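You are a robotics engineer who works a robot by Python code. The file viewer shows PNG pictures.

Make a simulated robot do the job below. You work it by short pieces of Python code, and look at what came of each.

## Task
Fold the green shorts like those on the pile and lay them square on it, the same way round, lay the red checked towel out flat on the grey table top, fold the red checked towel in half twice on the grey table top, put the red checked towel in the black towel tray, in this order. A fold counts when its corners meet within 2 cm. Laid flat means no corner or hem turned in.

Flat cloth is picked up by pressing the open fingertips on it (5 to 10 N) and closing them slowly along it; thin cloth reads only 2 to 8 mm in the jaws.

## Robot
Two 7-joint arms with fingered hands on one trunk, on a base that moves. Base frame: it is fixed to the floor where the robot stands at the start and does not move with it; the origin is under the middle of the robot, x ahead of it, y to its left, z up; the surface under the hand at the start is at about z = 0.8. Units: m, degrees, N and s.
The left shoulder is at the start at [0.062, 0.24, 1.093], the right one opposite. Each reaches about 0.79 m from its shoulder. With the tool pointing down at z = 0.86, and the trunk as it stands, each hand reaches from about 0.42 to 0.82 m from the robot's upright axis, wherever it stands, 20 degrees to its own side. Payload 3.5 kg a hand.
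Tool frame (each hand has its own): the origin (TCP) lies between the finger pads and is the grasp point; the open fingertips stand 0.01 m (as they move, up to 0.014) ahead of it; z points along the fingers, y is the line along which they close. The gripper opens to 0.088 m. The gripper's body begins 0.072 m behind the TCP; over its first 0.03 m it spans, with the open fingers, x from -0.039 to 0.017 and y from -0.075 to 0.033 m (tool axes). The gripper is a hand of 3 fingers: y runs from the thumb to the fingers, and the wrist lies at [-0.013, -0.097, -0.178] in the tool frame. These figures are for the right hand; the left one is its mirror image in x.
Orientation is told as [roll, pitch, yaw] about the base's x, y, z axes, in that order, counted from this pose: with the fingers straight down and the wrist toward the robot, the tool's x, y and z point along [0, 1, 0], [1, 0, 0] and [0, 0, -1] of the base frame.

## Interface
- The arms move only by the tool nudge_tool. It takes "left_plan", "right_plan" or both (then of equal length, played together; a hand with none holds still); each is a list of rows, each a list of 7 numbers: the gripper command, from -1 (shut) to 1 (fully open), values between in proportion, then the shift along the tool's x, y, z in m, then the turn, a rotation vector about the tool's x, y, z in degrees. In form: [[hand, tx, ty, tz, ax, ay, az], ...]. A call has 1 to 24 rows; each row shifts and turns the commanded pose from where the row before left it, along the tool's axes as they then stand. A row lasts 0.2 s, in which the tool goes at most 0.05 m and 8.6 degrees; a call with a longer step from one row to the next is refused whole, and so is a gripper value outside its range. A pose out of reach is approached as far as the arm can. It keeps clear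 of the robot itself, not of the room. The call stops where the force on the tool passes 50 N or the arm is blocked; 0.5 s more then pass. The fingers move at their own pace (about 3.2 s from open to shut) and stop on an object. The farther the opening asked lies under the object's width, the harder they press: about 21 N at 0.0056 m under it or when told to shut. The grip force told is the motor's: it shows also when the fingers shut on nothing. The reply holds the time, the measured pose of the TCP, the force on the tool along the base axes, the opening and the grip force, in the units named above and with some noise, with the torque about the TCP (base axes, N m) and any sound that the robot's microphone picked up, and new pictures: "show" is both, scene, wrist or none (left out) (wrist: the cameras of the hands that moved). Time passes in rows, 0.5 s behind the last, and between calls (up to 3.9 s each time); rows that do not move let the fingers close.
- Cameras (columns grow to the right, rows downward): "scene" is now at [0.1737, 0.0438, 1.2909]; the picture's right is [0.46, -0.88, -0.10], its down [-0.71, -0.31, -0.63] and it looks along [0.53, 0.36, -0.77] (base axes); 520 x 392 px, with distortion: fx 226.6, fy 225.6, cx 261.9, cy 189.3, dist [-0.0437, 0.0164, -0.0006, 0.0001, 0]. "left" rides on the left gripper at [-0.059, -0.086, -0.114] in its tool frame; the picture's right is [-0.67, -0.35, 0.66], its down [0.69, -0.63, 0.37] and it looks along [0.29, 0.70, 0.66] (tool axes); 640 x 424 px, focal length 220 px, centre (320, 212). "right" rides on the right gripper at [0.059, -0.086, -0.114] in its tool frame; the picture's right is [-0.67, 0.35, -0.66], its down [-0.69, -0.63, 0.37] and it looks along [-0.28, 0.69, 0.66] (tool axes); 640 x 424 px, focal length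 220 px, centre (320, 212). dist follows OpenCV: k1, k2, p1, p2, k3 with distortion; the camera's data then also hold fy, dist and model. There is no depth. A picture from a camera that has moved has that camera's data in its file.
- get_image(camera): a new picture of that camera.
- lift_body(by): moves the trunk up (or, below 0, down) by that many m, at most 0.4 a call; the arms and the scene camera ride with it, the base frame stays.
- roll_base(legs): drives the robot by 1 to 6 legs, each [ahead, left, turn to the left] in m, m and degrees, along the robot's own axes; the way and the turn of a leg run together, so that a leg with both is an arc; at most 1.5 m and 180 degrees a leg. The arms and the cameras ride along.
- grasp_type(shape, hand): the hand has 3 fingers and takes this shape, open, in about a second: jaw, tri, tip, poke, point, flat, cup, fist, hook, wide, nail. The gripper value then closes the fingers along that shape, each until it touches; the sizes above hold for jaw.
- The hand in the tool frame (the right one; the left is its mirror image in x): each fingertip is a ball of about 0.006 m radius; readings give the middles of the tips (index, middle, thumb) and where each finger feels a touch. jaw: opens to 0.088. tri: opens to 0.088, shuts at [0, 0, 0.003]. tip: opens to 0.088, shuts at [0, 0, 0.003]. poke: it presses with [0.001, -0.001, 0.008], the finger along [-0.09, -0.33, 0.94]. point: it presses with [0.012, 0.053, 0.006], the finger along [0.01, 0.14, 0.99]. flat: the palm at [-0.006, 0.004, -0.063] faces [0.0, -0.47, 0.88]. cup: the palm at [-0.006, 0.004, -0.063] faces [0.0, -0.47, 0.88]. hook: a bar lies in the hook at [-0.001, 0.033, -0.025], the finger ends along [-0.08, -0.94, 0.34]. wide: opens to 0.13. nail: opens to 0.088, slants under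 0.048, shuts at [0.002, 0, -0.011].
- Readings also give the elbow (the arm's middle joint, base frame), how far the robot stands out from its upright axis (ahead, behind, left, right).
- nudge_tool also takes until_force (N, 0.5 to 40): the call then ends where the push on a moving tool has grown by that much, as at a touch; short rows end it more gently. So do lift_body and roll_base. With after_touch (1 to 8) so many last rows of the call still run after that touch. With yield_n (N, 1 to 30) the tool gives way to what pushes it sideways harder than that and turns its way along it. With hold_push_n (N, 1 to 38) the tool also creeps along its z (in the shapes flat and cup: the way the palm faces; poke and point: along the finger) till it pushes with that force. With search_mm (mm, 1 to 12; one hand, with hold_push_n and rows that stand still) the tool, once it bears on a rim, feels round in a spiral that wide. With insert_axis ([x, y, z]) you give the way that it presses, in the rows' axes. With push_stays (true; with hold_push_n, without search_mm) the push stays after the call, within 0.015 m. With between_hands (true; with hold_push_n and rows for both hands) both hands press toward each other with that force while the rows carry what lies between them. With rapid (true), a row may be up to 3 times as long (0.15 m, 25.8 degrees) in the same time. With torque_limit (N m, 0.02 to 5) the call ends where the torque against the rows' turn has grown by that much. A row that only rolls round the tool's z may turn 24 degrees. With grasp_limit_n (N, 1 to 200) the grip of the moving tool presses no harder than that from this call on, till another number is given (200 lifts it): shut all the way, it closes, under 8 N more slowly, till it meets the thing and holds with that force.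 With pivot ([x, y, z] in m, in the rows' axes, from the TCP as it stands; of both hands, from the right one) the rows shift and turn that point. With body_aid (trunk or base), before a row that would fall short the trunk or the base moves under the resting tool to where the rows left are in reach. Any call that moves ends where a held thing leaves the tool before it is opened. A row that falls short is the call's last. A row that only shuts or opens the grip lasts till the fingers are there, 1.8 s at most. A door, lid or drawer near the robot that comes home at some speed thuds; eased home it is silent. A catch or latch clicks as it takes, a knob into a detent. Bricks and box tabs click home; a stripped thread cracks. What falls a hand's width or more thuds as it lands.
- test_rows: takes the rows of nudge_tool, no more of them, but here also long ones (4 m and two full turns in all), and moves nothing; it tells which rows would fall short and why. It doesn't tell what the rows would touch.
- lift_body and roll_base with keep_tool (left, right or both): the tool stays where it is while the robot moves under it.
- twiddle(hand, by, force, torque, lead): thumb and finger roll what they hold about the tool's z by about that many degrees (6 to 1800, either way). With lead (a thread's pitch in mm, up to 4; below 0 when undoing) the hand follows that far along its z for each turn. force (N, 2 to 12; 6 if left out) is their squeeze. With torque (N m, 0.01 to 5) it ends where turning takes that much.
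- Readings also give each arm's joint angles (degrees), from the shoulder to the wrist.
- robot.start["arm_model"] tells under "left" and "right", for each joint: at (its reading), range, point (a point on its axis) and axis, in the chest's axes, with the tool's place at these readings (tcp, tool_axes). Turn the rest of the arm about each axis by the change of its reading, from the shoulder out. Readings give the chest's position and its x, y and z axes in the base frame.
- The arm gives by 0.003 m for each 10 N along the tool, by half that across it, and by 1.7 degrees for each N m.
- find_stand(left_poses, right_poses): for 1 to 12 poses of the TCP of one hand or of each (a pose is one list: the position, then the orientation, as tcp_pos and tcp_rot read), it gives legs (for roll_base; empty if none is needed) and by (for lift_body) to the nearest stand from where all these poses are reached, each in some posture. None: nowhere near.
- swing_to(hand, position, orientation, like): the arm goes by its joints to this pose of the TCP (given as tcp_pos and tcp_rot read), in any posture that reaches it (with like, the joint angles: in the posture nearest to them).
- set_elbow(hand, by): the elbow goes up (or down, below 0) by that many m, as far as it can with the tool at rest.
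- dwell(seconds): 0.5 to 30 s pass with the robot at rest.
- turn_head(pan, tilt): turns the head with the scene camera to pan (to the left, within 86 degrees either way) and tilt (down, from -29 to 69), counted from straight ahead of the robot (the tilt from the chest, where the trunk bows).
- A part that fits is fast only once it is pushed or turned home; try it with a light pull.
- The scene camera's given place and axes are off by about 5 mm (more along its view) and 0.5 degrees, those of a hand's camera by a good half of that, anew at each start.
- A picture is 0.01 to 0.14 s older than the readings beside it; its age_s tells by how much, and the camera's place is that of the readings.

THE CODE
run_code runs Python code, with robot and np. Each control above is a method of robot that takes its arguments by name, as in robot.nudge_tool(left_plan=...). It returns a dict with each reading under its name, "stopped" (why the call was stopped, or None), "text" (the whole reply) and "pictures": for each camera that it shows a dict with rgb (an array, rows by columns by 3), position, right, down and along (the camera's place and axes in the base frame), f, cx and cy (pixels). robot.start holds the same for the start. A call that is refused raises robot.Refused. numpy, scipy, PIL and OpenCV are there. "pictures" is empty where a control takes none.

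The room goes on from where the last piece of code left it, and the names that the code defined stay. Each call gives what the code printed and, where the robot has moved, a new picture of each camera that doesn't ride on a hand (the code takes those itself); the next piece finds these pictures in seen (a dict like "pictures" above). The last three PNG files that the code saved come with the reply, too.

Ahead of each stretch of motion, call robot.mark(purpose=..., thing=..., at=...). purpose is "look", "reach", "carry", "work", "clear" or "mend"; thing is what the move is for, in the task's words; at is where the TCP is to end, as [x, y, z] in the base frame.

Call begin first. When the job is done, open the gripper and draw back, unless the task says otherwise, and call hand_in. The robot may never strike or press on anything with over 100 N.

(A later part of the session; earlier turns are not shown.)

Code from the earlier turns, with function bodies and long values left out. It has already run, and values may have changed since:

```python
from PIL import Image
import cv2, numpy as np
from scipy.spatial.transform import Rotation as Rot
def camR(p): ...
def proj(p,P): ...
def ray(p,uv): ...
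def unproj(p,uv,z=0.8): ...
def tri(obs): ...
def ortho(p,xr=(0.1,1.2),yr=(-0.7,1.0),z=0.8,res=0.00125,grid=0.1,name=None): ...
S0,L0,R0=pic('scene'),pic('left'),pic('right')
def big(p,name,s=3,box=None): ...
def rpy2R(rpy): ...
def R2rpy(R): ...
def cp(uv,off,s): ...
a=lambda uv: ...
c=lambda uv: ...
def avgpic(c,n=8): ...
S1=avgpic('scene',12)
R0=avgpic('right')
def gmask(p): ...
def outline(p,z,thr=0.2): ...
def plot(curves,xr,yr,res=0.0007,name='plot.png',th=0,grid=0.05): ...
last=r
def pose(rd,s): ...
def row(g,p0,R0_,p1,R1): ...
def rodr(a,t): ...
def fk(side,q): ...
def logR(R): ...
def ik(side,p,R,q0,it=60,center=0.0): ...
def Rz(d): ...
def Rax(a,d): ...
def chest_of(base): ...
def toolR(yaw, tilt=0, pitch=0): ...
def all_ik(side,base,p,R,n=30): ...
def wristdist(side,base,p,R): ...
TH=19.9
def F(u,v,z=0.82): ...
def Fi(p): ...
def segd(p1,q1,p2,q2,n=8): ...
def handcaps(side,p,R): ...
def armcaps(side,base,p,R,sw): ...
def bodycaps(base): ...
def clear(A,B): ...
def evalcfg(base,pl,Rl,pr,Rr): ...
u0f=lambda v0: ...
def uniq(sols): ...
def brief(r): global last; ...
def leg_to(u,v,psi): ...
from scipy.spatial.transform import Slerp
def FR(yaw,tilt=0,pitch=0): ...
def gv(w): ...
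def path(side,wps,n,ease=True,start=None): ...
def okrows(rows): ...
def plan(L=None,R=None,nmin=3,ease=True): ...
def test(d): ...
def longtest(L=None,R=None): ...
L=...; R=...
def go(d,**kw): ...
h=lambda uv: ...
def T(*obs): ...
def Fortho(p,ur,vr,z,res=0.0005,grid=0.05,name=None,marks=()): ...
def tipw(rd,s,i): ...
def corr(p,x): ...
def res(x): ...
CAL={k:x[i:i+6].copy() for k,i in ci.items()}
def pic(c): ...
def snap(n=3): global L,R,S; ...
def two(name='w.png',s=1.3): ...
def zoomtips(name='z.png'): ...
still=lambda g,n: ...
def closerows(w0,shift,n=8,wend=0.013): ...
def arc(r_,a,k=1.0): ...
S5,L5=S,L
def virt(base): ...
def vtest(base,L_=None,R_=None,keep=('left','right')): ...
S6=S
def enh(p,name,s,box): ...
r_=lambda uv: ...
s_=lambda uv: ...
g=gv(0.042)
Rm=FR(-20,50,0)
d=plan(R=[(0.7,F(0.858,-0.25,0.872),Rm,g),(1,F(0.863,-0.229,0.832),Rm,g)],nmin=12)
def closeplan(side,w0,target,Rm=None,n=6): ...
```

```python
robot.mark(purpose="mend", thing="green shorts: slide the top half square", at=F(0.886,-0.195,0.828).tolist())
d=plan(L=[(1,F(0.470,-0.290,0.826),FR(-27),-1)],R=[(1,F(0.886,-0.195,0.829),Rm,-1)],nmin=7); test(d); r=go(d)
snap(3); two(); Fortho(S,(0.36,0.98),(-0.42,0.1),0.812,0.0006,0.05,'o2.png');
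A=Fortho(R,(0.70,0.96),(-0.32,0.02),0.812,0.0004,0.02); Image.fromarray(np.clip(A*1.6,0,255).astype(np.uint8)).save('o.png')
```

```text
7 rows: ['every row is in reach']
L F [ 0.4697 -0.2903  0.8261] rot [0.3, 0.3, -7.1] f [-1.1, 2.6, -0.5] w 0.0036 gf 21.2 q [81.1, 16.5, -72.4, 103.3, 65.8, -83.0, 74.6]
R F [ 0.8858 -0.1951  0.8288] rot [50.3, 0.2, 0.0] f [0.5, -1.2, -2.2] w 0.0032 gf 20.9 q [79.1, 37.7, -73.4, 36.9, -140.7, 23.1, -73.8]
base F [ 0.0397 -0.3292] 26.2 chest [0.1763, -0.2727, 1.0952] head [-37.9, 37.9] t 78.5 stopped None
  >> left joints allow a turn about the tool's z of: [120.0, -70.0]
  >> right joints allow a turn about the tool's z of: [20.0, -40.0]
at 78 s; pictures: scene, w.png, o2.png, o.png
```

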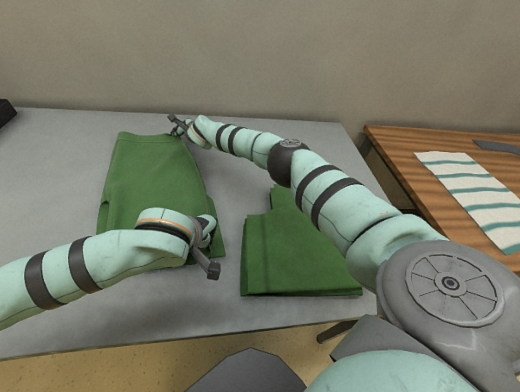

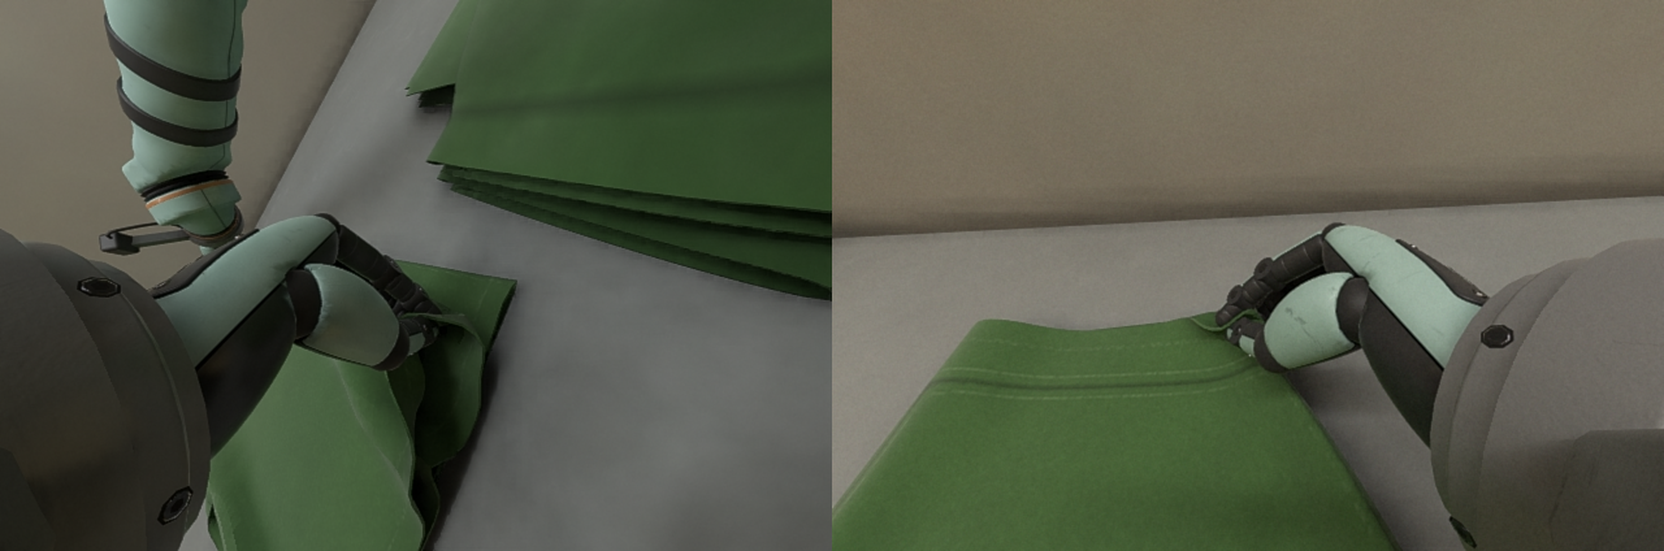

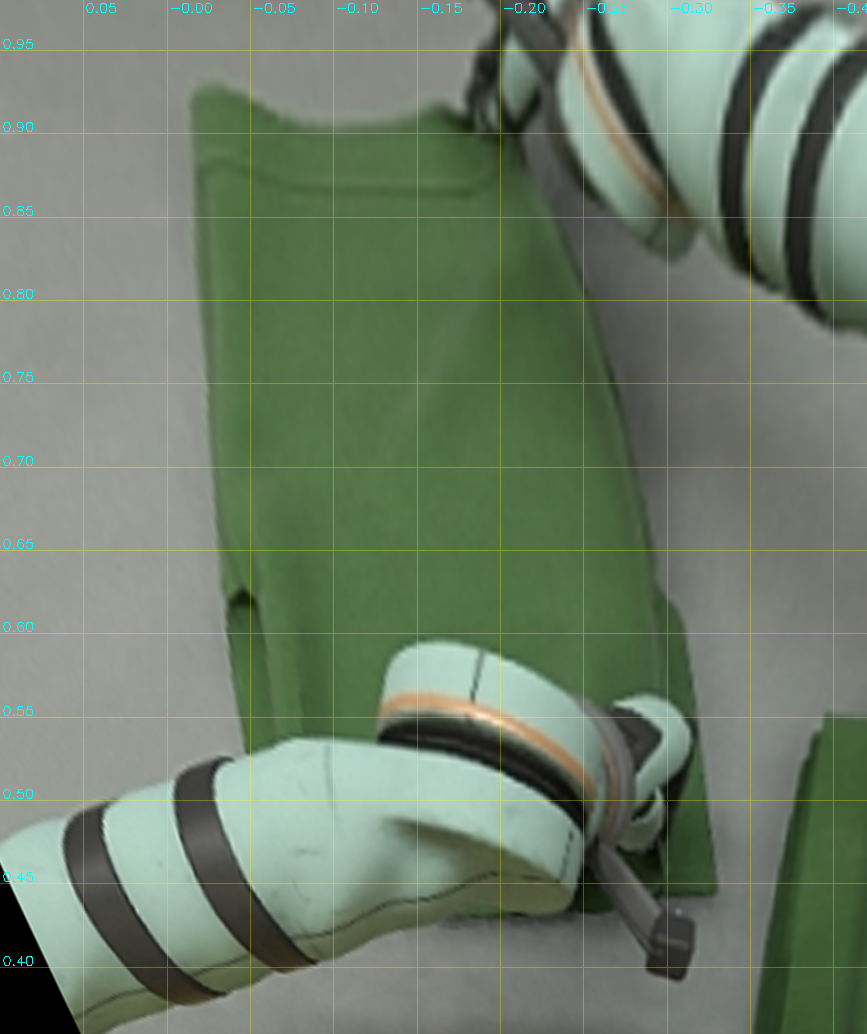

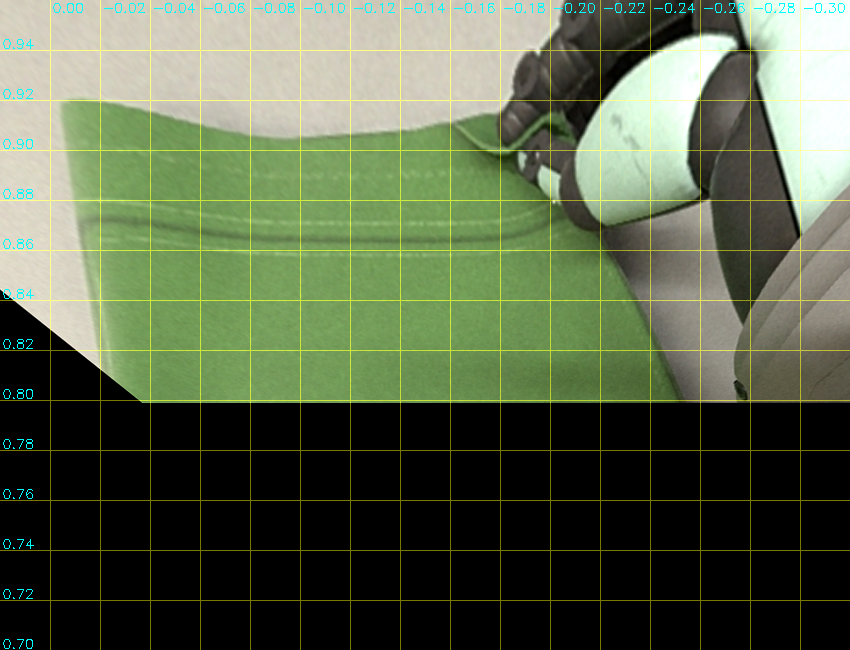

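```python
robot.mark(purpose="clear", thing="green shorts", at=F(0.56,0.0,0.96).tolist())
g=gv(0.05)
d=plan(L=[(0.25,F(0.470,-0.285,0.885),FR(-25),g),(1,F(0.56,0.02,0.96),FR(0),g)],R=[(0.25,F(0.878,-0.215,0.875),FR(-18,48),g),(1,F(0.70,-0.33,0.97),FR(0,5),g)],nmin=16)
d={k:still(gv(0.035),1)+v for k,v in d.items()}
test(d); r=go(d); snap(4); two(); Fortho(S,(0.36,0.98),(-0.42,0.1),0.812,0.0006,0.05,'o2.png');
A=Fortho(R,(0.56,0.96),(-0.36,0.02),0.812,0.0005,0.02);B=Fortho(L,(0.40,0.80),(-0.36,0.02),0.81,0.0005,0.02); Image.fromarray(np.clip(np.hstack([A,B])*1.6,0,255).astype(np.uint8)).save('o.png')
```

```text
17 rows: ['every row is in reach']
L F [0.56   0.0202 0.9582] rot [-0.4, -0.3, 19.7] f [-2.8, 0.8, -0.3] w 0.0482 gf 0.2 q [84.8, 47.6, -53.5, 90.6, 88.7, -84.2, 57.5]
R F [ 0.6987 -0.3291  0.9708] rot [4.8, 0.1, 19.5] f [0.5, -1.8, -2.2] w 0.048 gf 0.0 q [110.2, 79.1, -96.1, 106.5, -133.9, 79.0, -115.5]
base F [ 0.0397 -0.3292] 26.2 chest [0.1759, -0.2723, 1.0952] head [-37.9, 37.9] t 83.9 stopped None
  >> left joints allow a turn about the tool's z of: [90.0, -120.0]
  >> right joints allow a turn about the tool's z of: [140.0, -40.0]
at 84 s; pictures: scene, w.png, o2.png, o.png
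```

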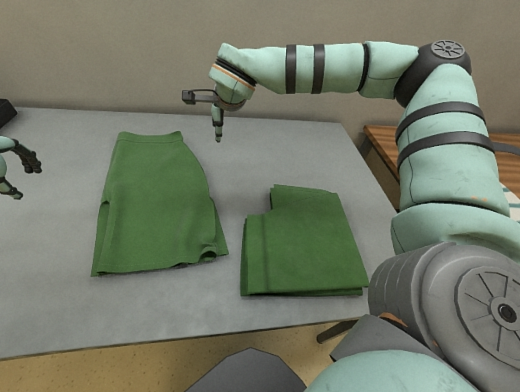

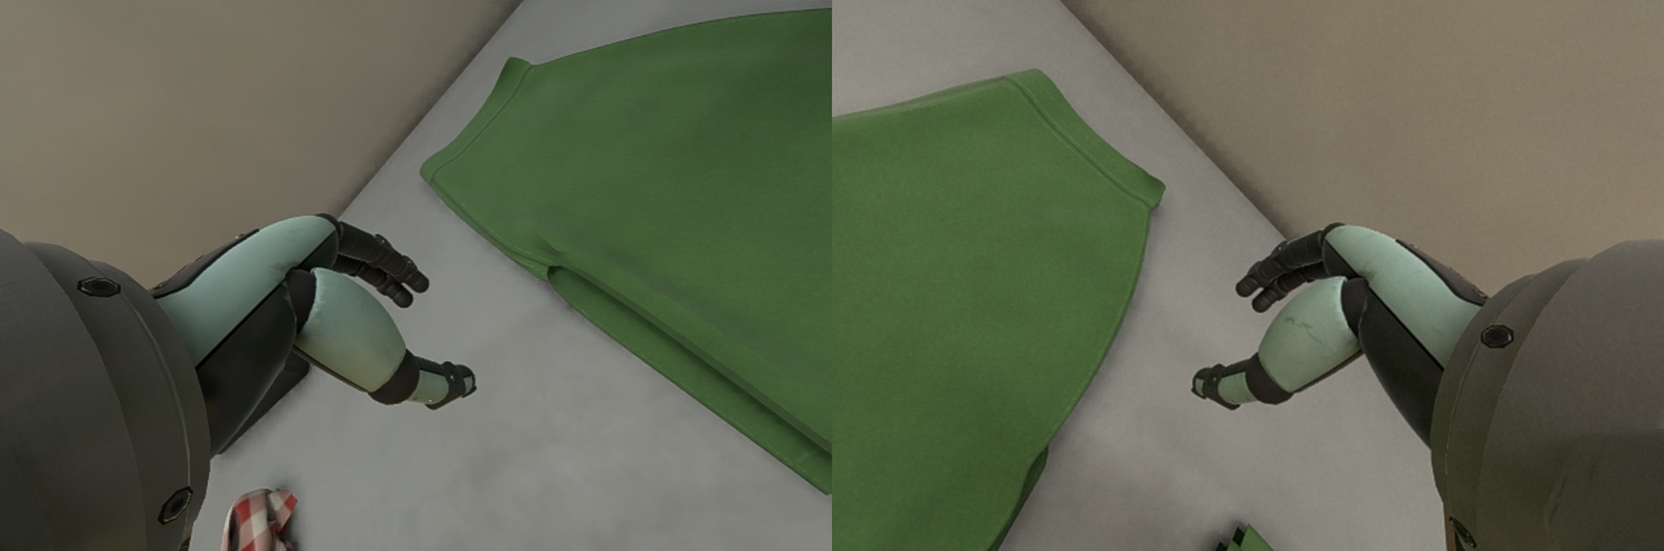

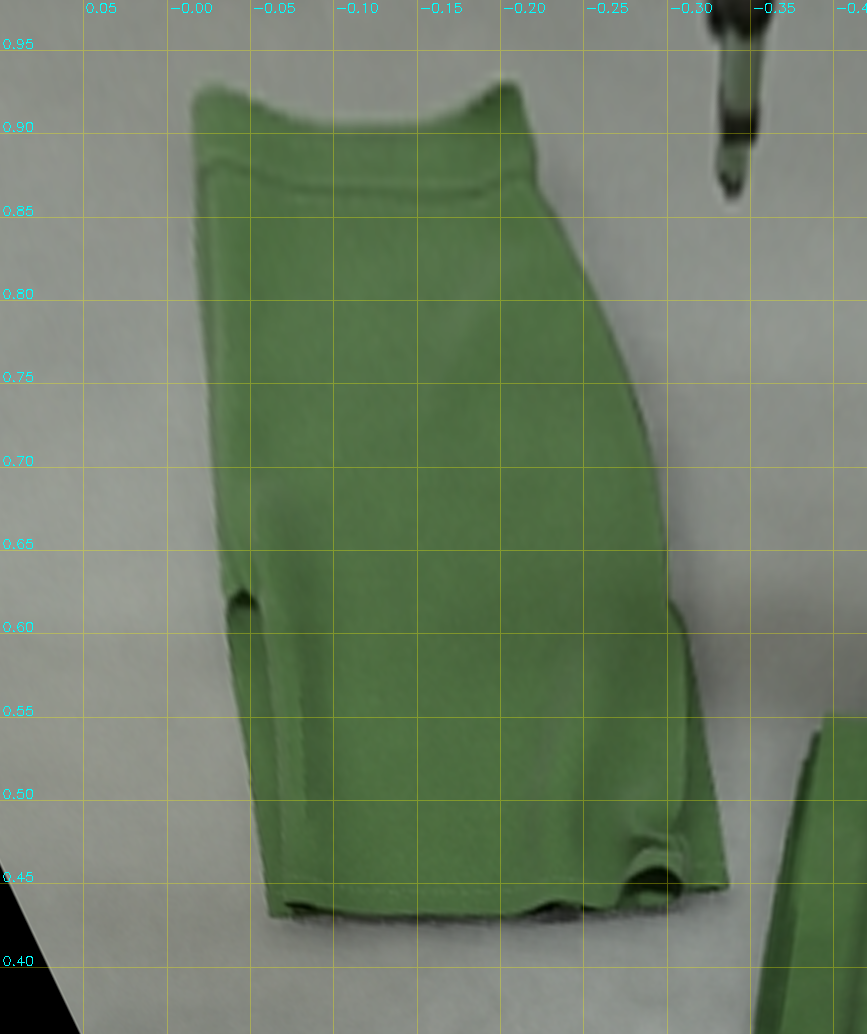

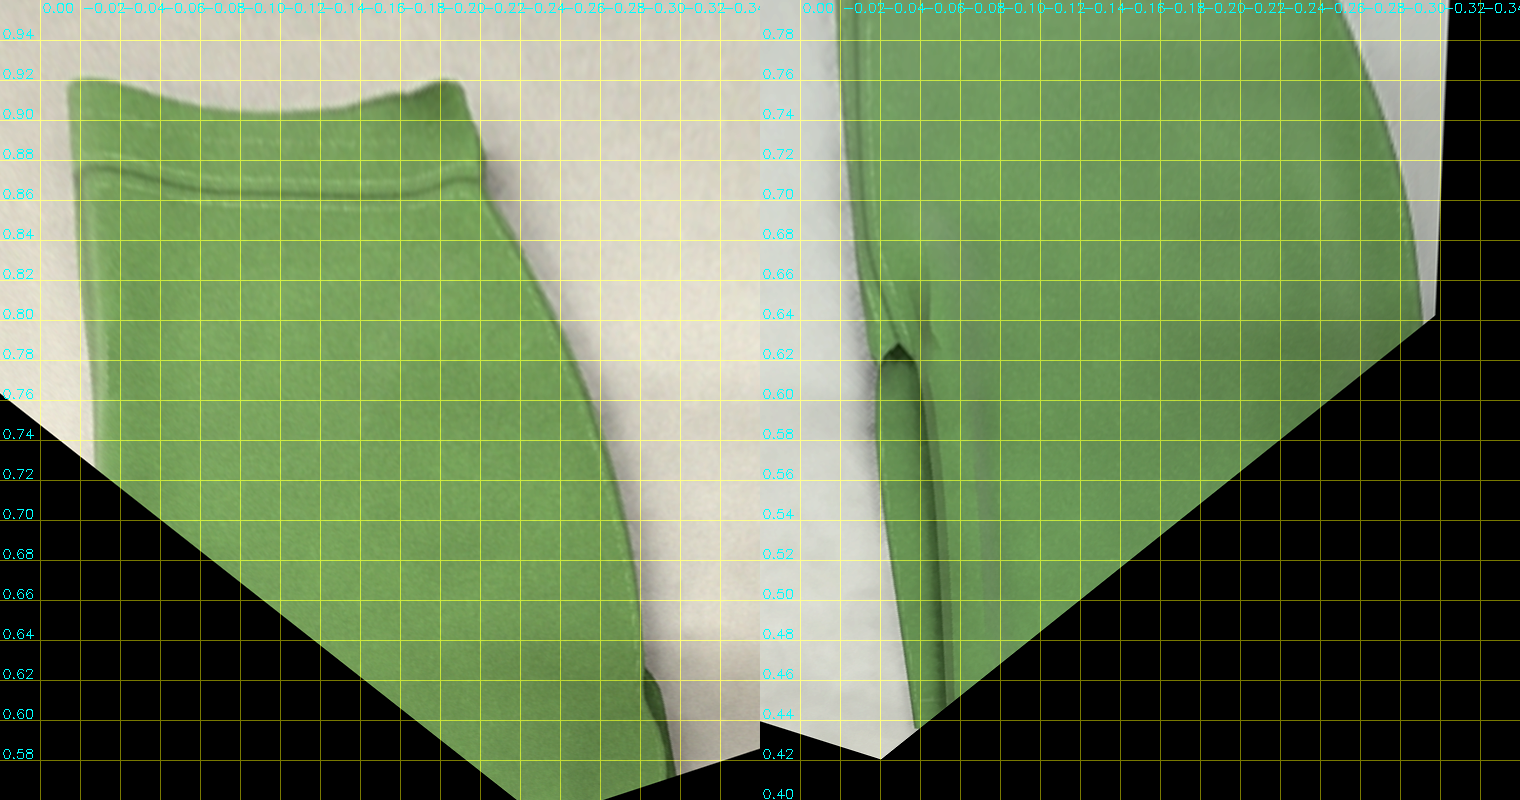

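```python
snap(10)
enh(S,'s.png',9,(80,190,240,290)); enh(R,'r.png',8,(190,100,310,220)); enh(L,'l.png',8,(300,20,460,170))
```

```text
at 84 s; pictures: s.png, r.png, l.png
```

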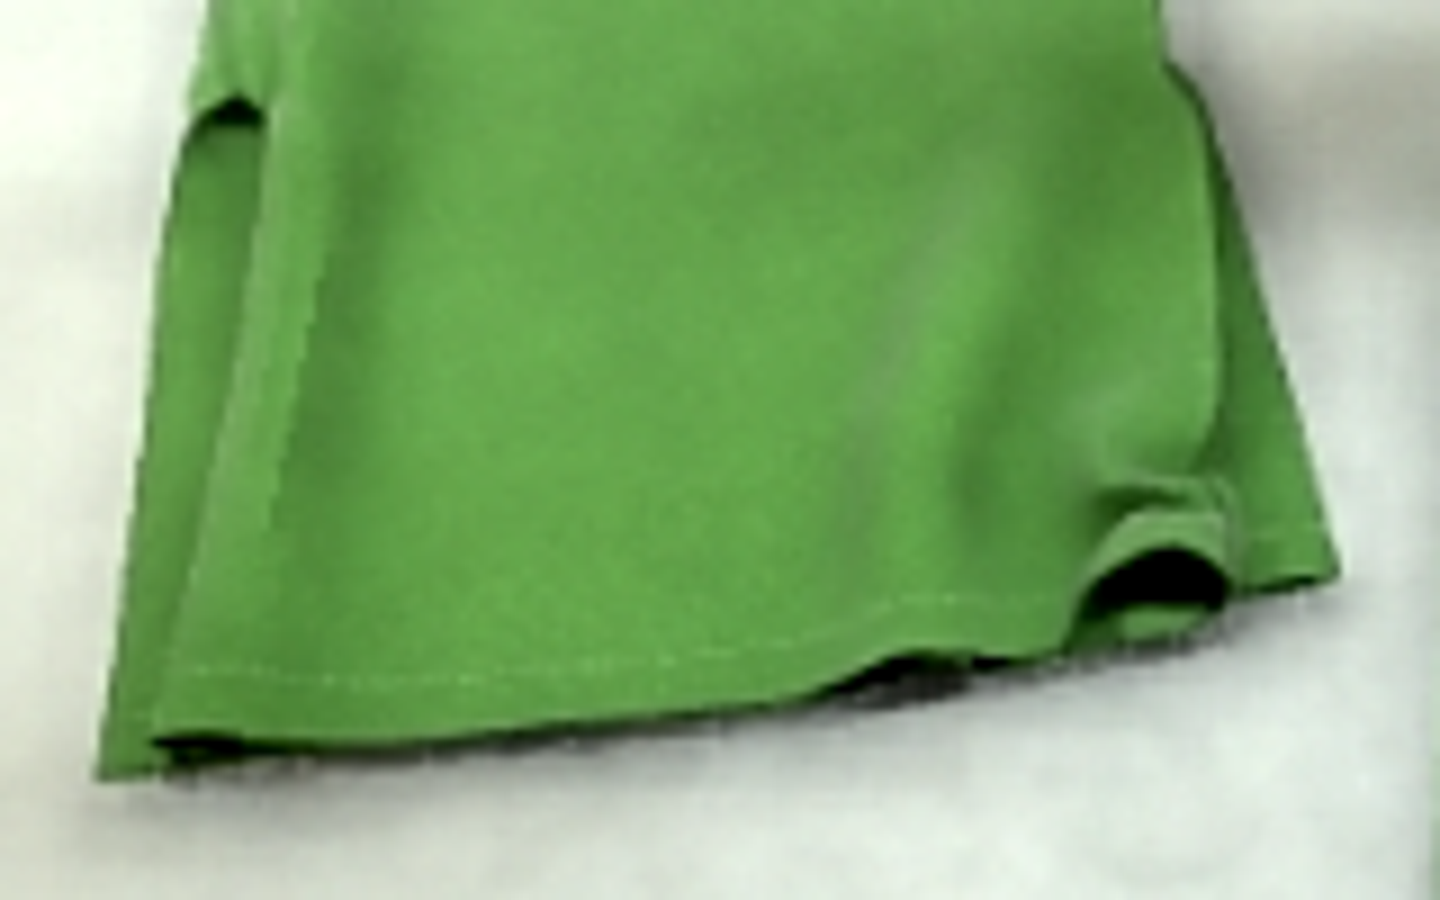

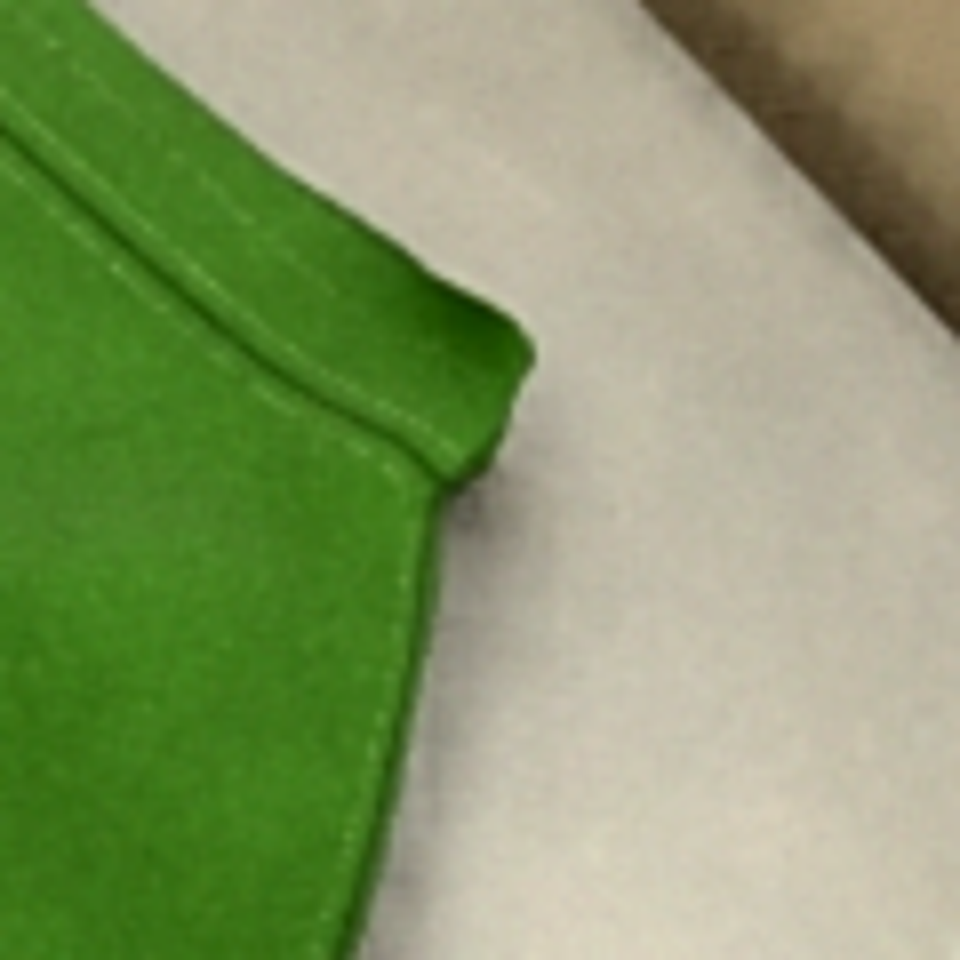

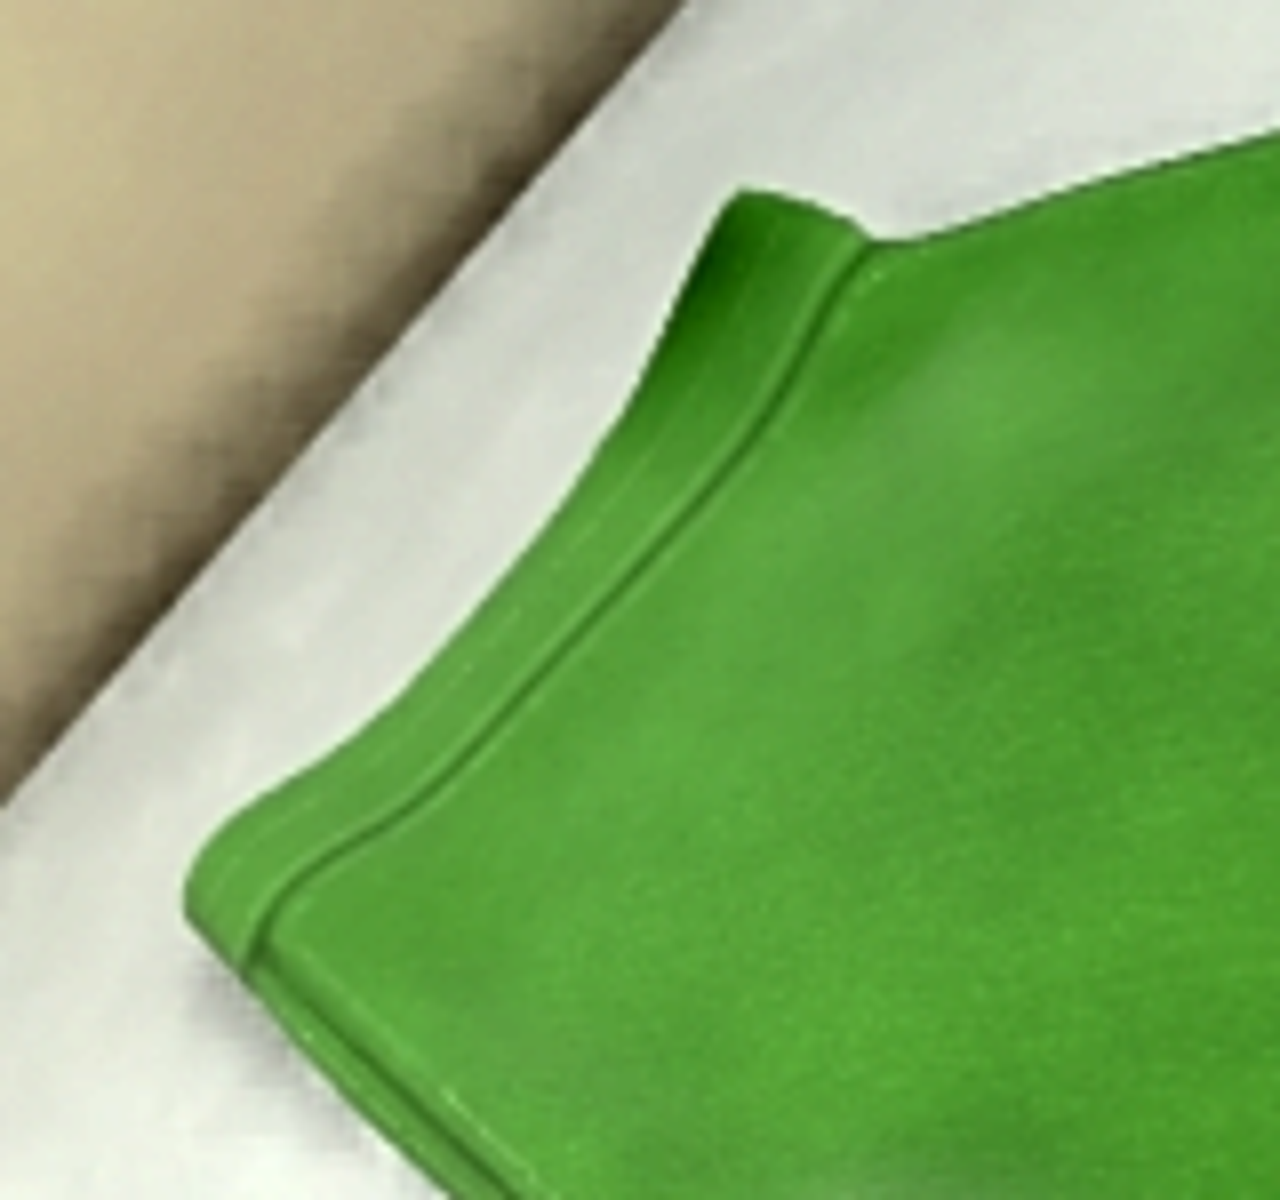

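```python
S7=S; enh(S,'s.png',8,(230,170,385,310))
S1c=corr(S1,CAL['scene']); S0c=corr(S0,CAL['scene']); R0c=corr(R0,CAL['right'])
a=lambda uv:(S1c,cp(uv,(305,125),8)); b=lambda uv:(S0c,cp(uv,(420,150),8)); c=lambda uv:(R0c,cp(uv,(300,260),8))
l5=lambda uv:(L5,cp(uv,(490,40),6)); s5=lambda uv:(S5,cp(uv,(290,180),6)); s6=lambda uv:(S6,cp(uv,(220,170),6))
PILE={}
for n,o in dict(waist_far=[a((160,378)),b((287,403)),l5((178,897)),s5((191,270)),s6((165,268))],
  waist_near=[a((405,835)),b((470,1043)),c((243,505)),s5((197,725)),s6((170,744))],
  fold_near=[a((1133,650)),c((770,718)),s6((898,696))],
  hem_top=[a((218,187)),b((447,212)),l5((138,527)),s5((320,136)),s6((305,110))],
  hem_2=[a((228,163)),b((472,173)),l5((130,473)),s5((343,115)),s6((326,85))],
  hem_3=[a((214,226)),b((420,245)),l5((145,573))],
  waist_2=[a((138,411)),b((243,438)),l5((155,944)),s5((170,287)),s6((153,289))],
  waist_3=[a((140,455)),b((226,481)),l5((183,1001)),s5((158,318))],
  waist_near3=[a((340,868)),b((350,1055)),c((166,482)),s5((137,738)),s6((125,755))],
  fold_near3=[a((1093,718)),c((712,745)),s6((856,752))]).items():
    PILE[n],e=T(*o); print(n,PILE[n],e)
```

```text
waist_far [ 0.5435 -0.393   0.8244] [0.0002, 0.0006, 0.0014, 0.0011, 0.0009]
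waist_near [ 0.3516 -0.3652  0.8268] [0.0014, 0.0013, 0.0011, 0.0021, 0.0012]
fold_near [ 0.3243 -0.6268  0.8311] [0.0005, 0.0009, 0.001]
hem_top [ 0.6326 -0.4741  0.8197] [0.0016, 0.0018, 0.0021, 0.0014, 0.0007]
hem_2 [ 0.6494 -0.4892  0.8181] [0.001, 0.0007, 0.0018, 0.0011, 0.0008]
hem_3 [ 0.6358 -0.4806  0.7971] [0.0011, 0.0004, 0.0007]
waist_2 [ 0.5443 -0.3894  0.8071] [0.0007, 0.0012, 0.0014, 0.0003, 0.0007]
waist_3 [ 0.5345 -0.3871  0.7956] [0.0013, 0.0009, 0.0011, 0.001]
waist_near3 [ 0.3549 -0.3519  0.8062] [0.0003, 0.0004, 0.0008, 0.0007, 0.0004]
fold_near3 [ 0.313  -0.6108  0.816 ] [0.0013, 0.0009, 0.0005]
at 84 s; pictures: s.png
```

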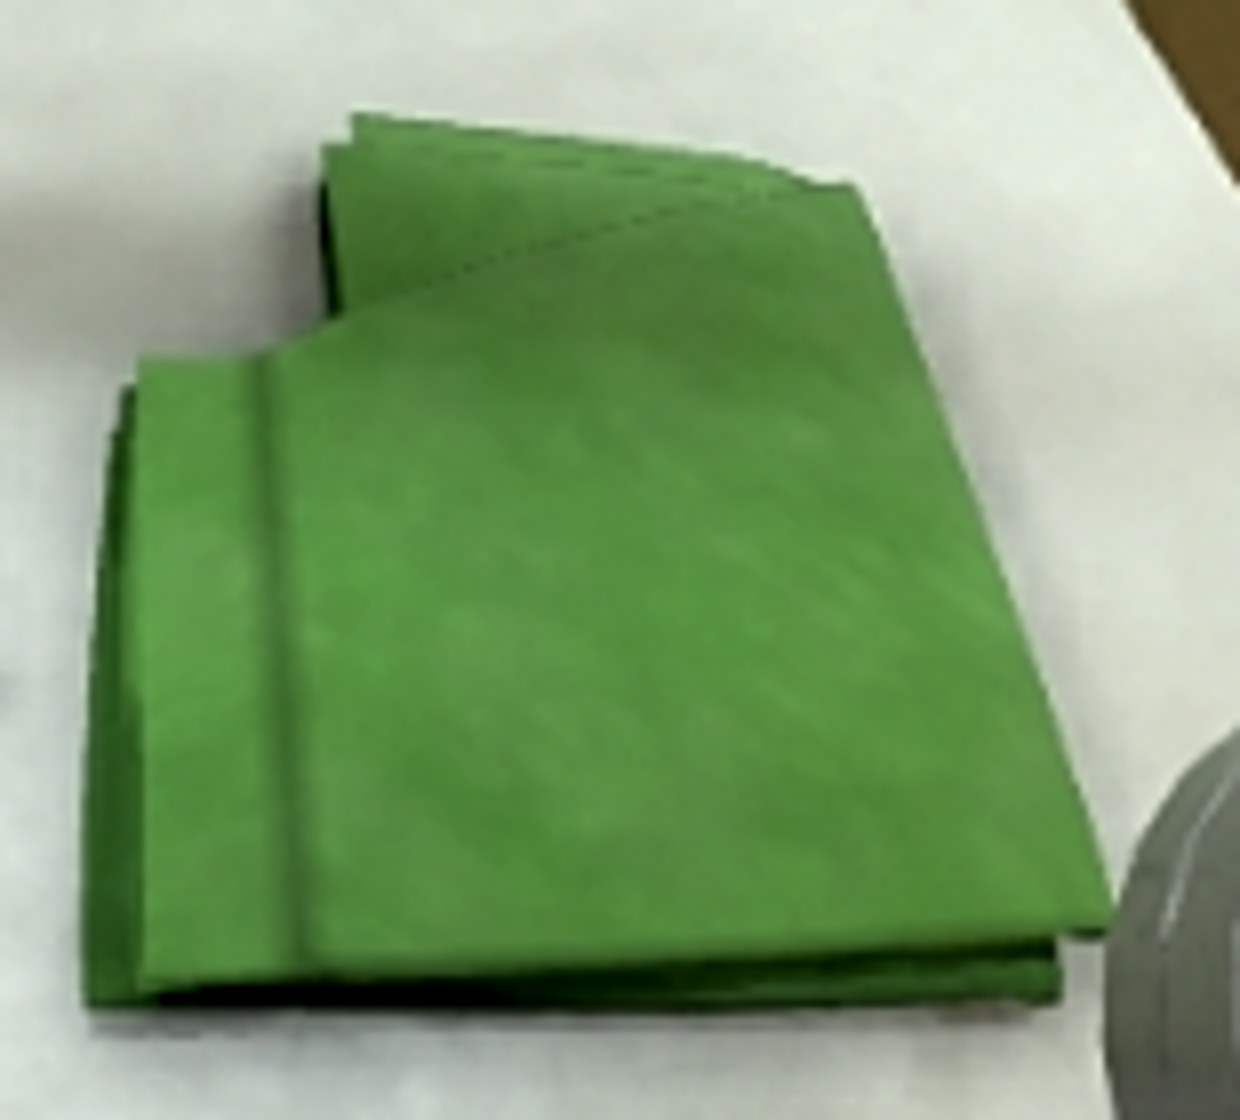

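```python
PILE['fold_far'],e=T(a((668,130)),(S7,cp((856,186),(230,170),8))); print(PILE['fold_far'],e, Fi(unproj(S7,[cp((856,186),(230,170),8)],0.83)[0]))
print('leg foot',Fi(unproj(S7,[(320,340)],0)[0]), Fi(unproj(S1c,[(1130/3,862/3)],0)[0]))
print('wood corner',T((S7,(365,126)),(S1c,(1155/3,252/3))))
GL=np.array([0.634,-0.080]); GR=np.array([0.641,-0.281])
longtest([(F(*GL,0.87),FR(2)),(F(*GL,0.815),FR(2)),(F(*GL,1.10),FR(2))],[(F(*GR,0.87),FR(2)),(F(*GR,0.815),FR(2)),(F(*GR,1.10),FR(2))])
PA=-8.3; e1=np.array([np.cos(np.radians(PA)),np.sin(np.radians(PA))]); e2=np.array([-e1[1],e1[0]])
ER=np.array([0.584,-0.665]); EL=ER-0.2*e1
def lay(s2,z,pl,pr): return (F(*(EL+s2*e2),z),FR(90+PA,0,pl)),(F(*(ER+s2*e2),z),FR(90+PA,0,pr))
for base in ((-0.03,-0.72,35),(-0.03,-0.78,35),(-0.03,-0.84,35),(-0.03,-0.78,45),(-0.03,-0.84,45),(-0.03,-0.78,25),(-0.03,-0.72,20),(-0.08,-0.78,40),(-0.03,-0.9,40)):
    m=virt(base); W=[lay(0.29,1.10,10,15),lay(0.15,0.97,15,25),lay(0.02,0.86,20,35)]
    # first bring the hands to a side-by-side carry pose, then along the lay-down
    p,Rm=pose(last,'left'); A=[(F(*GL,1.10),FR(2))]+[m(*w[0]) for w in W]; B=[(F(*GR,1.10),FR(2))]+[m(*w[1]) for w in W]
    print(base,end=' '); longtest(A,B)
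```

```text
[ 0.5957 -0.6684  0.8264] [0.0019, 0.0019] [ 0.5905 -0.6652  0.83  ]
leg foot [ 0.3067 -0.8007  0.    ] [ 0.3036 -0.7964  0.    ]
wood corner (array([ 1.0011, -1.0093,  0.7934]), [0.0014, 0.0014])
3 rows: ['every row is in reach']
(-0.03, -0.72, 35) 4 rows: ["left hand would fall short: row 3, 4 (row 3: the arm would meet the robot's body; short by 0.034 m and 1.0 degrees; no clear posture reaches the last pose from here; it does with the base -0.141 m ahead and -0.141 to the left; it does with the tool turned by [-30.0, -2.0, 0.0] degrees about the base axes; with body_aid the robot looks for a place from which the rows are in reach)", 'right hand would fall short: row 2, 3, 4 (row 2: joint 7 at its end (1 is at the shoulder); short by 0.067 m and 22.0 degrees; another posture of the arm reaches the last pose; with body_aid the robot looks for a place from which the rows are in reach)']
(-0.03, -0.78, 35) 4 rows: ["left hand would fall short: row 4 (row 4: the arm would meet the robot's body; short by 0.152 m and 5.0 degrees; no clear posture reaches the last pose from here; it does with the base 0.0 m ahead and -0.1 to the left and the trunk moved by 0.15; it does with the tool turned by [-15.0, -1.0, 0.0] degrees about the base axes; with body_aid the robot looks for a place from which the rows are in reach)", 'right hand would fall short: row 2, 3, 4 (row 2: joint 7 at its end (1 is at the shoulder); short by 0.089 m and 24.0 degrees; another posture of the arm reaches the last pose; with body_aid the robot looks for a place from which the rows are in reach)']
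(-0.03, -0.84, 35) 4 rows: ["left hand would fall short: row 4 (row 4: the arm would meet the robot's body; short by 0.106 m and 3.0 degrees; another posture of the arm reaches the last pose; with body_aid the robot looks for a place from which the rows are in reach)", 'right hand would fall short: row 2, 3, 4 (row 2: joint 7 at its end (1 is at the shoulder); short by 0.116 m and 25.0 degrees; another posture of the arm reaches the last pose; with body_aid the robot looks for a place from which the rows are in reach)']
(-0.03, -0.78, 45) 4 rows: ["left hand would fall short: row 4 (row 4: the arm would meet the robot's body; short by 0.166 m and 5.0 degrees; no clear posture reaches the last pose from here; it does with the base 0.0 m ahead and -0.1 to the left and the trunk moved by 0.15; it does with the tool turned by [-30.0, 4.0, 0.0] degrees about the base axes; with body_aid the robot looks for a place from which the rows are in reach)", 'right hand would fall short: row 2, 3, 4 (row 2: joint 7 at its end (1 is at the shoulder); short by 0.059 m and 19.0 degrees; another posture of the arm reaches the last pose; with body_aid the robot looks for a place from which the rows are in reach)']
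(-0.03, -0.84, 45) 4 rows: ["left hand would fall short: row 4 (row 4: the arm would meet the robot's body; short by 0.106 m and 3.0 degrees; no clear posture reaches the last pose from here; it does with the base -0.071 m ahead and -0.071 to the left; it does with the tool turned by [-12.0, -9.0, -4.0] degrees about the base axes; with body_aid the robot looks for a place from which the rows are in reach)", 'right hand would fall short: row 2, 3, 4 (row 2: joint 7 at its end (1 is at the shoulder); short by 0.079 m and 21.0 degrees; another posture of the arm reaches the last pose; with body_aid the robot looks for a place from which the rows are in reach)']
(-0.03, -0.78, 25) 4 rows: ["left hand would fall short: row 4 (row 4: the arm would meet the robot's body; short by 0.126 m and 3.0 degrees; another posture of the arm reaches the last pose; with body_aid the robot looks for a place from which the rows are in reach)", 'right hand would fall short: row 2, 3, 4 (row 2: joint 7 at its end (1 is at the shoulder); short by 0.13 m and 29.0 degrees; another posture of the arm reaches the last pose; with body_aid the robot looks for a place from which the rows are in reach)']
(-0.03, -0.72, 20) 4 rows: ["left hand would fall short: row 4 (row 4: the arm would meet the robot's body; short by 0.153 m and 5.0 degrees; another posture of the arm reaches the last pose; with body_aid the robot looks for a place from which the rows are in reach)", 'right hand would fall short: row 2, 3, 4 (row 2: joint 7 at its end (1 is at the shoulder); short by 0.125 m and 30.0 degrees; another posture of the arm reaches the last pose; with body_aid the robot looks for a place from which the rows are in reach)']
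(-0.08, -0.78, 40) 4 rows: ["left hand would fall short: row 4 (row 4: the arm would meet the robot's body; short by 0.138 m and 4.0 degrees; no clear posture reaches the last pose from here; it does with the base -0.071 m ahead and -0.071 to the left; it does with the tool turned by [-30.0, 1.0, 0.0] degrees about the base axes; with body_aid the robot looks for a place from which the rows are in reach)", 'right hand would fall short: row 2, 3, 4 (row 2: joint 7 at its end (1 is at the shoulder); short by 0.095 m and 26.0 degrees; another posture of the arm reaches the last pose; with body_aid the robot looks for a place from which the rows are in reach)']
(-0.03, -0.9, 40) 4 rows: ["left hand would fall short: row 4 (row 4: the arm would meet the robot's body; short by 0.04 m and 1.0 degrees; the last pose is in reach with the trunk moved by -0.05 m; with body_aid the robot looks for a place from which the rows are in reach)", 'right hand would fall short: row 2, 3, 4 (row 2: joint 7 at its end (1 is at the shoulder); short by 0.129 m and 25.0 degrees; another posture of the arm reaches the last pose; with body_aid the robot looks for a place from which the rows are in reach)']
at 84 s; pictures: scene
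```

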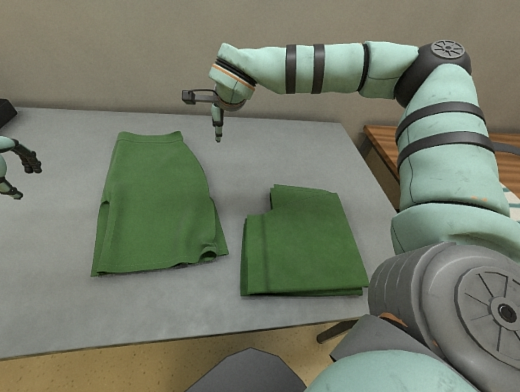

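```python
def chestF(base): return chest_of(base)
def track(side,q0,seq,center=0.5):
    """seq: list of (base, posF(3), R_F); follows with small steps; prints joints"""
    q=np.array(q0,float); prev=None; out=[]
    for base,p,Rm in seq:
        cp_,cr=chest_of(base); pl=cr.T@(np.array(p)-cp_); Rl=cr.T@Rm
        p0,R0_=fk(side,q)[:2]; sl=Slerp([0,1],Rot.from_matrix([R0_,Rl])); worst=0
        for t in np.linspace(0,1,9)[1:]:
            q,e=ik(side,p0+(pl-p0)*t,sl(t).as_matrix(),q,it=30,center=center); worst=max(worst,e)
        out.append((q.round(),round(worst,3)))
    return out
bN=(0.04,-0.33,26)
def layF(s2,z,pl,pr): return (np.r_[EL+s2*e2,z],toolR(90+PA,0,pl)),(np.r_[ER+s2*e2,z],toolR(90+PA,0,pr))
for A_,B_ in (((-0.03,-0.70,40),(-0.06,-0.92,42)),((-0.03,-0.72,50),(-0.08,-0.92,50))):
  for q0 in (last['right_joint angles'],[85,70,-90,100,70,-80,85]):
    seq=[(bN,np.r_[GR,0.815],toolR(2)),(bN,np.r_[GR,1.10],toolR(2)),(A_,)+layF(0.29,1.10,0,10)[1],(A_,)+layF(0.15,0.97,0,25)[1],(B_,)+layF(0.15,0.97,0,25)[1],(B_,)+layF(0.02,0.86,0,40)[1]]
    print(A_,B_)
    for o in track('right',q0,seq): print('   ',o)
```

```text
(-0.03, -0.7, 40) (-0.06, -0.92, 42)
    (array([ 105.,   59., -113.,  108., -150.,   73.,  -86.]), np.float64(0.0))
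    (array([ 133.,   71., -101.,  103., -124.,   96., -127.]), np.float64(0.0))
    (array([ 107.,   51.,  -70.,   48.,  -89.,   72., -171.]), np.float64(0.271))
    (array([  53.,   76.,  -32.,   96.,  -89.,   44., -171.]), np.float64(0.216))
    (array([  86.,   43.,  -53.,   48.,  -89.,   45., -171.]), np.float64(0.272))
    (array([  43.,   46.,  -17.,   77.,  -90.,   38., -171.]), np.float64(0.368))
(-0.03, -0.7, 40) (-0.06, -0.92, 42)
    (array([  66.,   58.,  -62.,  108.,   69., -102.,  121.]), np.float64(0.0))
    (array([ 121.,   72.,  -84.,  103.,  114., -107.,  115.]), np.float64(0.0))
    (array([ 94.,  44., -32.,  53., 106., -90.,   9.]), np.float64(0.0))
    (array([ 43.,  54.,  -2.,  97., 100., -73.,   1.]), np.float64(0.0))
    (array([ 75.,  28.,  -9.,  51.,  81., -67., -13.]), np.float64(0.0))
    (array([ 39.,  26.,   8.,  81.,  91., -60., -34.]), np.float64(0.0))
(-0.03, -0.72, 50) (-0.08, -0.92, 50)
    (array([ 105.,   59., -113.,  108., -150.,   73.,  -86.]), np.float64(0.0))
    (array([ 133.,   71., -101.,  103., -124.,   96., -127.]), np.float64(0.0))
    (array([ 104.,   68.,  -71.,   62.,  -89.,   69., -171.]), np.float64(0.228))
    (array([  28.,   84.,   -9.,  102.,  -90.,   42., -171.]), np.float64(0.199))
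    (array([  78.,   56.,  -49.,   56.,  -89.,   45., -171.]), np.float64(0.261))
    (array([  32.,   49.,   -3.,   78.,  -90.,   43., -171.]), np.float64(0.39))
(-0.03, -0.72, 50) (-0.08, -0.92, 50)
    (array([  66.,   58.,  -62.,  108.,   69., -102.,  121.]), np.float64(0.0))
    (array([ 121.,   72.,  -84.,  103.,  114., -107.,  115.]), np.float64(0.0))
    (array([ 87.,  61., -35.,  65., 111., -88.,  14.]), np.float64(0.0))
    (array([ 27.,  63.,  10., 103., 102., -68.,   2.]), np.float64(0.0))
    (array([ 67.,  38.,  -4.,  59.,  84., -70., -11.]), np.float64(0.0))
    (array([ 32.,  29.,  20.,  83.,  94., -65., -34.]), np.float64(0.0))
at 84 s; pictures: none, as the robot has not moved
```

```python
def short(L_=None,R_=None):
    d={}
    for s,W in (('left',L_),('right',R_)):
        if W:
            p,Rm=pose(last,s); rows=[]
            for (p1,R1) in W: rows.append(row(0,p,Rm,p1,R1)); p,Rm=np.array(p1),R1
            d[s+'_plan']=rows
    t=robot.test_rows(**d)
    return [';'.join(l.split(';')[:2]).replace('would fall short','') for l in t['text'].split('\n') if 'fingertips' not in l]
for A_,B_ in (((-0.03,-0.72,40),(-0.06,-0.92,42)),((-0.03,-0.76,42),(-0.06,-0.95,42)),((-0.03,-0.76,42),(-0.12,-0.9,42)),((-0.03,-0.78,45),(-0.08,-0.98,45))):
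  for pl in (-15,0,20):
    mA,mB=virt(A_),virt(B_)
    W=[(F(*GL,1.10),FR(2)),mA(*lay(0.29,1.10,0,0)[0]),mA(*lay(0.16,0.98,min(pl,0),0)[0]),mB(*lay(0.16,0.98,min(pl,0),0)[0]),mB(*lay(0.02,0.86,pl,0)[0])]
    print(A_,B_,pl,short(W))
```

```text
(-0.03, -0.72, 40) (-0.06, -0.92, 42) -15 ['every row is in reach']
(-0.03, -0.72, 40) (-0.06, -0.92, 42) 0 ['every row is in reach']
(-0.03, -0.72, 40) (-0.06, -0.92, 42) 20 ["left hand : row 5 (row 5: the arm would meet the robot's body; short by 0.009 m and 1.0 degrees"]
(-0.03, -0.76, 42) (-0.06, -0.95, 42) -15 ['every row is in reach']
(-0.03, -0.76, 42) (-0.06, -0.95, 42) 0 ['every row is in reach']
(-0.03, -0.76, 42) (-0.06, -0.95, 42) 20 ['every row is in reach']
(-0.03, -0.76, 42) (-0.12, -0.9, 42) -15 ['left hand : row 4, 5 (row 4: the arm is stretched; short by 0.038 m and 0.0 degrees']
(-0.03, -0.76, 42) (-0.12, -0.9, 42) 0 ["left hand : row 4, 5 (row 4: the arm would meet the robot's body; short by 0.014 m and 0.0 degrees"]
(-0.03, -0.76, 42) (-0.12, -0.9, 42) 20 ["left hand : row 4, 5 (row 4: the arm would meet the robot's body; short by 0.014 m and 0.0 degrees"]
(-0.03, -0.78, 45) (-0.08, -0.98, 45) -15 ['left hand : row 4, 5 (row 4: the arm is stretched; short by 0.042 m and 0.0 degrees']
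(-0.03, -0.78, 45) (-0.08, -0.98, 45) 0 ['every row is in reach']
(-0.03, -0.78, 45) (-0.08, -0.98, 45) 20 ['every row is in reach']
at 84 s; pictures: scene
```

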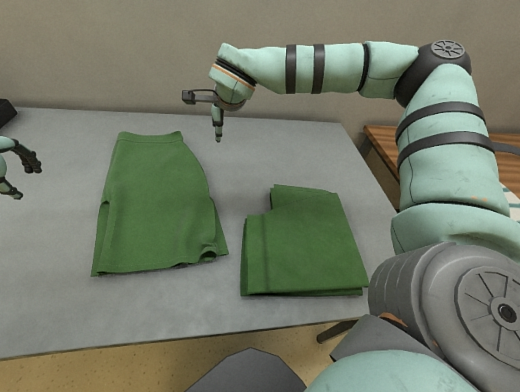

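```python
print('wood front corner',Fi(unproj(R0c,[h((870,730))],0.793)[0]),Fi(unproj(R0c,[h((925,743))],0.793)[0]))
robot.mark(purpose="reach", thing="green shorts, both ends of the cross-fold line", at=F(*GR,0.91).tolist())
try:
    r=robot.swing_to(hand='right',position=F(*GR,0.915).tolist(),orientation=R2rpy(FR(2)).tolist(),like=[85,66,-72,108,85,-102,118]); brief(r)
except robot.Refused as ex: print('refused',ex)
```

```text
wood front corner [ 0.3042 -0.9309  0.793 ] [ 0.2978 -1.1657  0.793 ]
L F [0.5604 0.02   0.9582] rot [-0.4, -0.3, 19.7] f [-0.3, 1.2, -0.6] w 0.0482 gf 0.1 q [84.8, 47.5, -53.4, 90.5, 88.8, -84.3, 57.5]
R F [ 0.6412 -0.2801  0.915 ] rot [0.1, -0.1, 22.0] f [0.7, -0.8, -2.0] w 0.0482 gf 0.2 q [82.8, 66.1, -65.6, 113.2, 86.8, -107.3, 124.6]
base F [ 0.0397 -0.3292] 26.2 chest [0.1757, -0.2721, 1.0951] head [-37.9, 37.9] t 87.9 stopped None
at 88 s; pictures: scene
```

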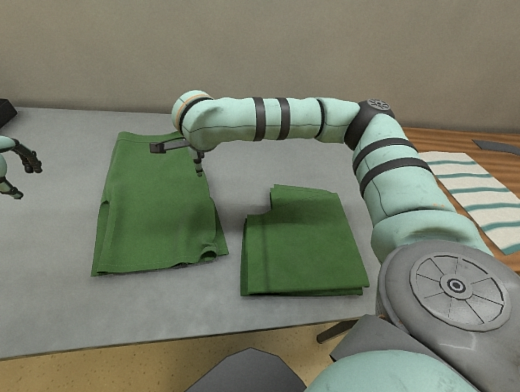

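```python
robot.mark(purpose="mend", thing="green shorts: smooth the top hem corner", at=F(0.46,-0.25,0.865).tolist())
g=gv(0.022)
d=plan(L=[(1,F(0.462,-0.245,0.865),FR(-10),g)],nmin=10); test(d); r=go(d)
snap(4); enh(L,'l.png',4,(250,150,560,424)); Fortho(L,(0.40,0.60),(-0.38,-0.16),0.812,0.0003,0.02,'o.png');
```

```text
10 rows: ['every row is in reach']
L F [ 0.4622 -0.2456  0.8649] rot [0.2, 0.1, 10.2] f [-1.7, 2.4, -0.1] w 0.0226 gf 0.0 q [85.2, 22.4, -71.0, 111.9, 71.8, -98.6, 99.4]
R F [ 0.641  -0.2805  0.9154] rot [0.1, -0.1, 22.1] f [0.6, -0.6, -1.9] w 0.0482 gf 0.1 q [82.9, 66.1, -65.7, 113.2, 86.9, -107.4, 124.7]
base F [ 0.0397 -0.3292] 26.2 chest [0.1759, -0.2728, 1.0951] head [-37.9, 37.9] t 90.4 stopped None
  >> left joints allow a turn about the tool's z of: [100.0, -50.0]
at 90 s; pictures: scene, l.png, o.png
```

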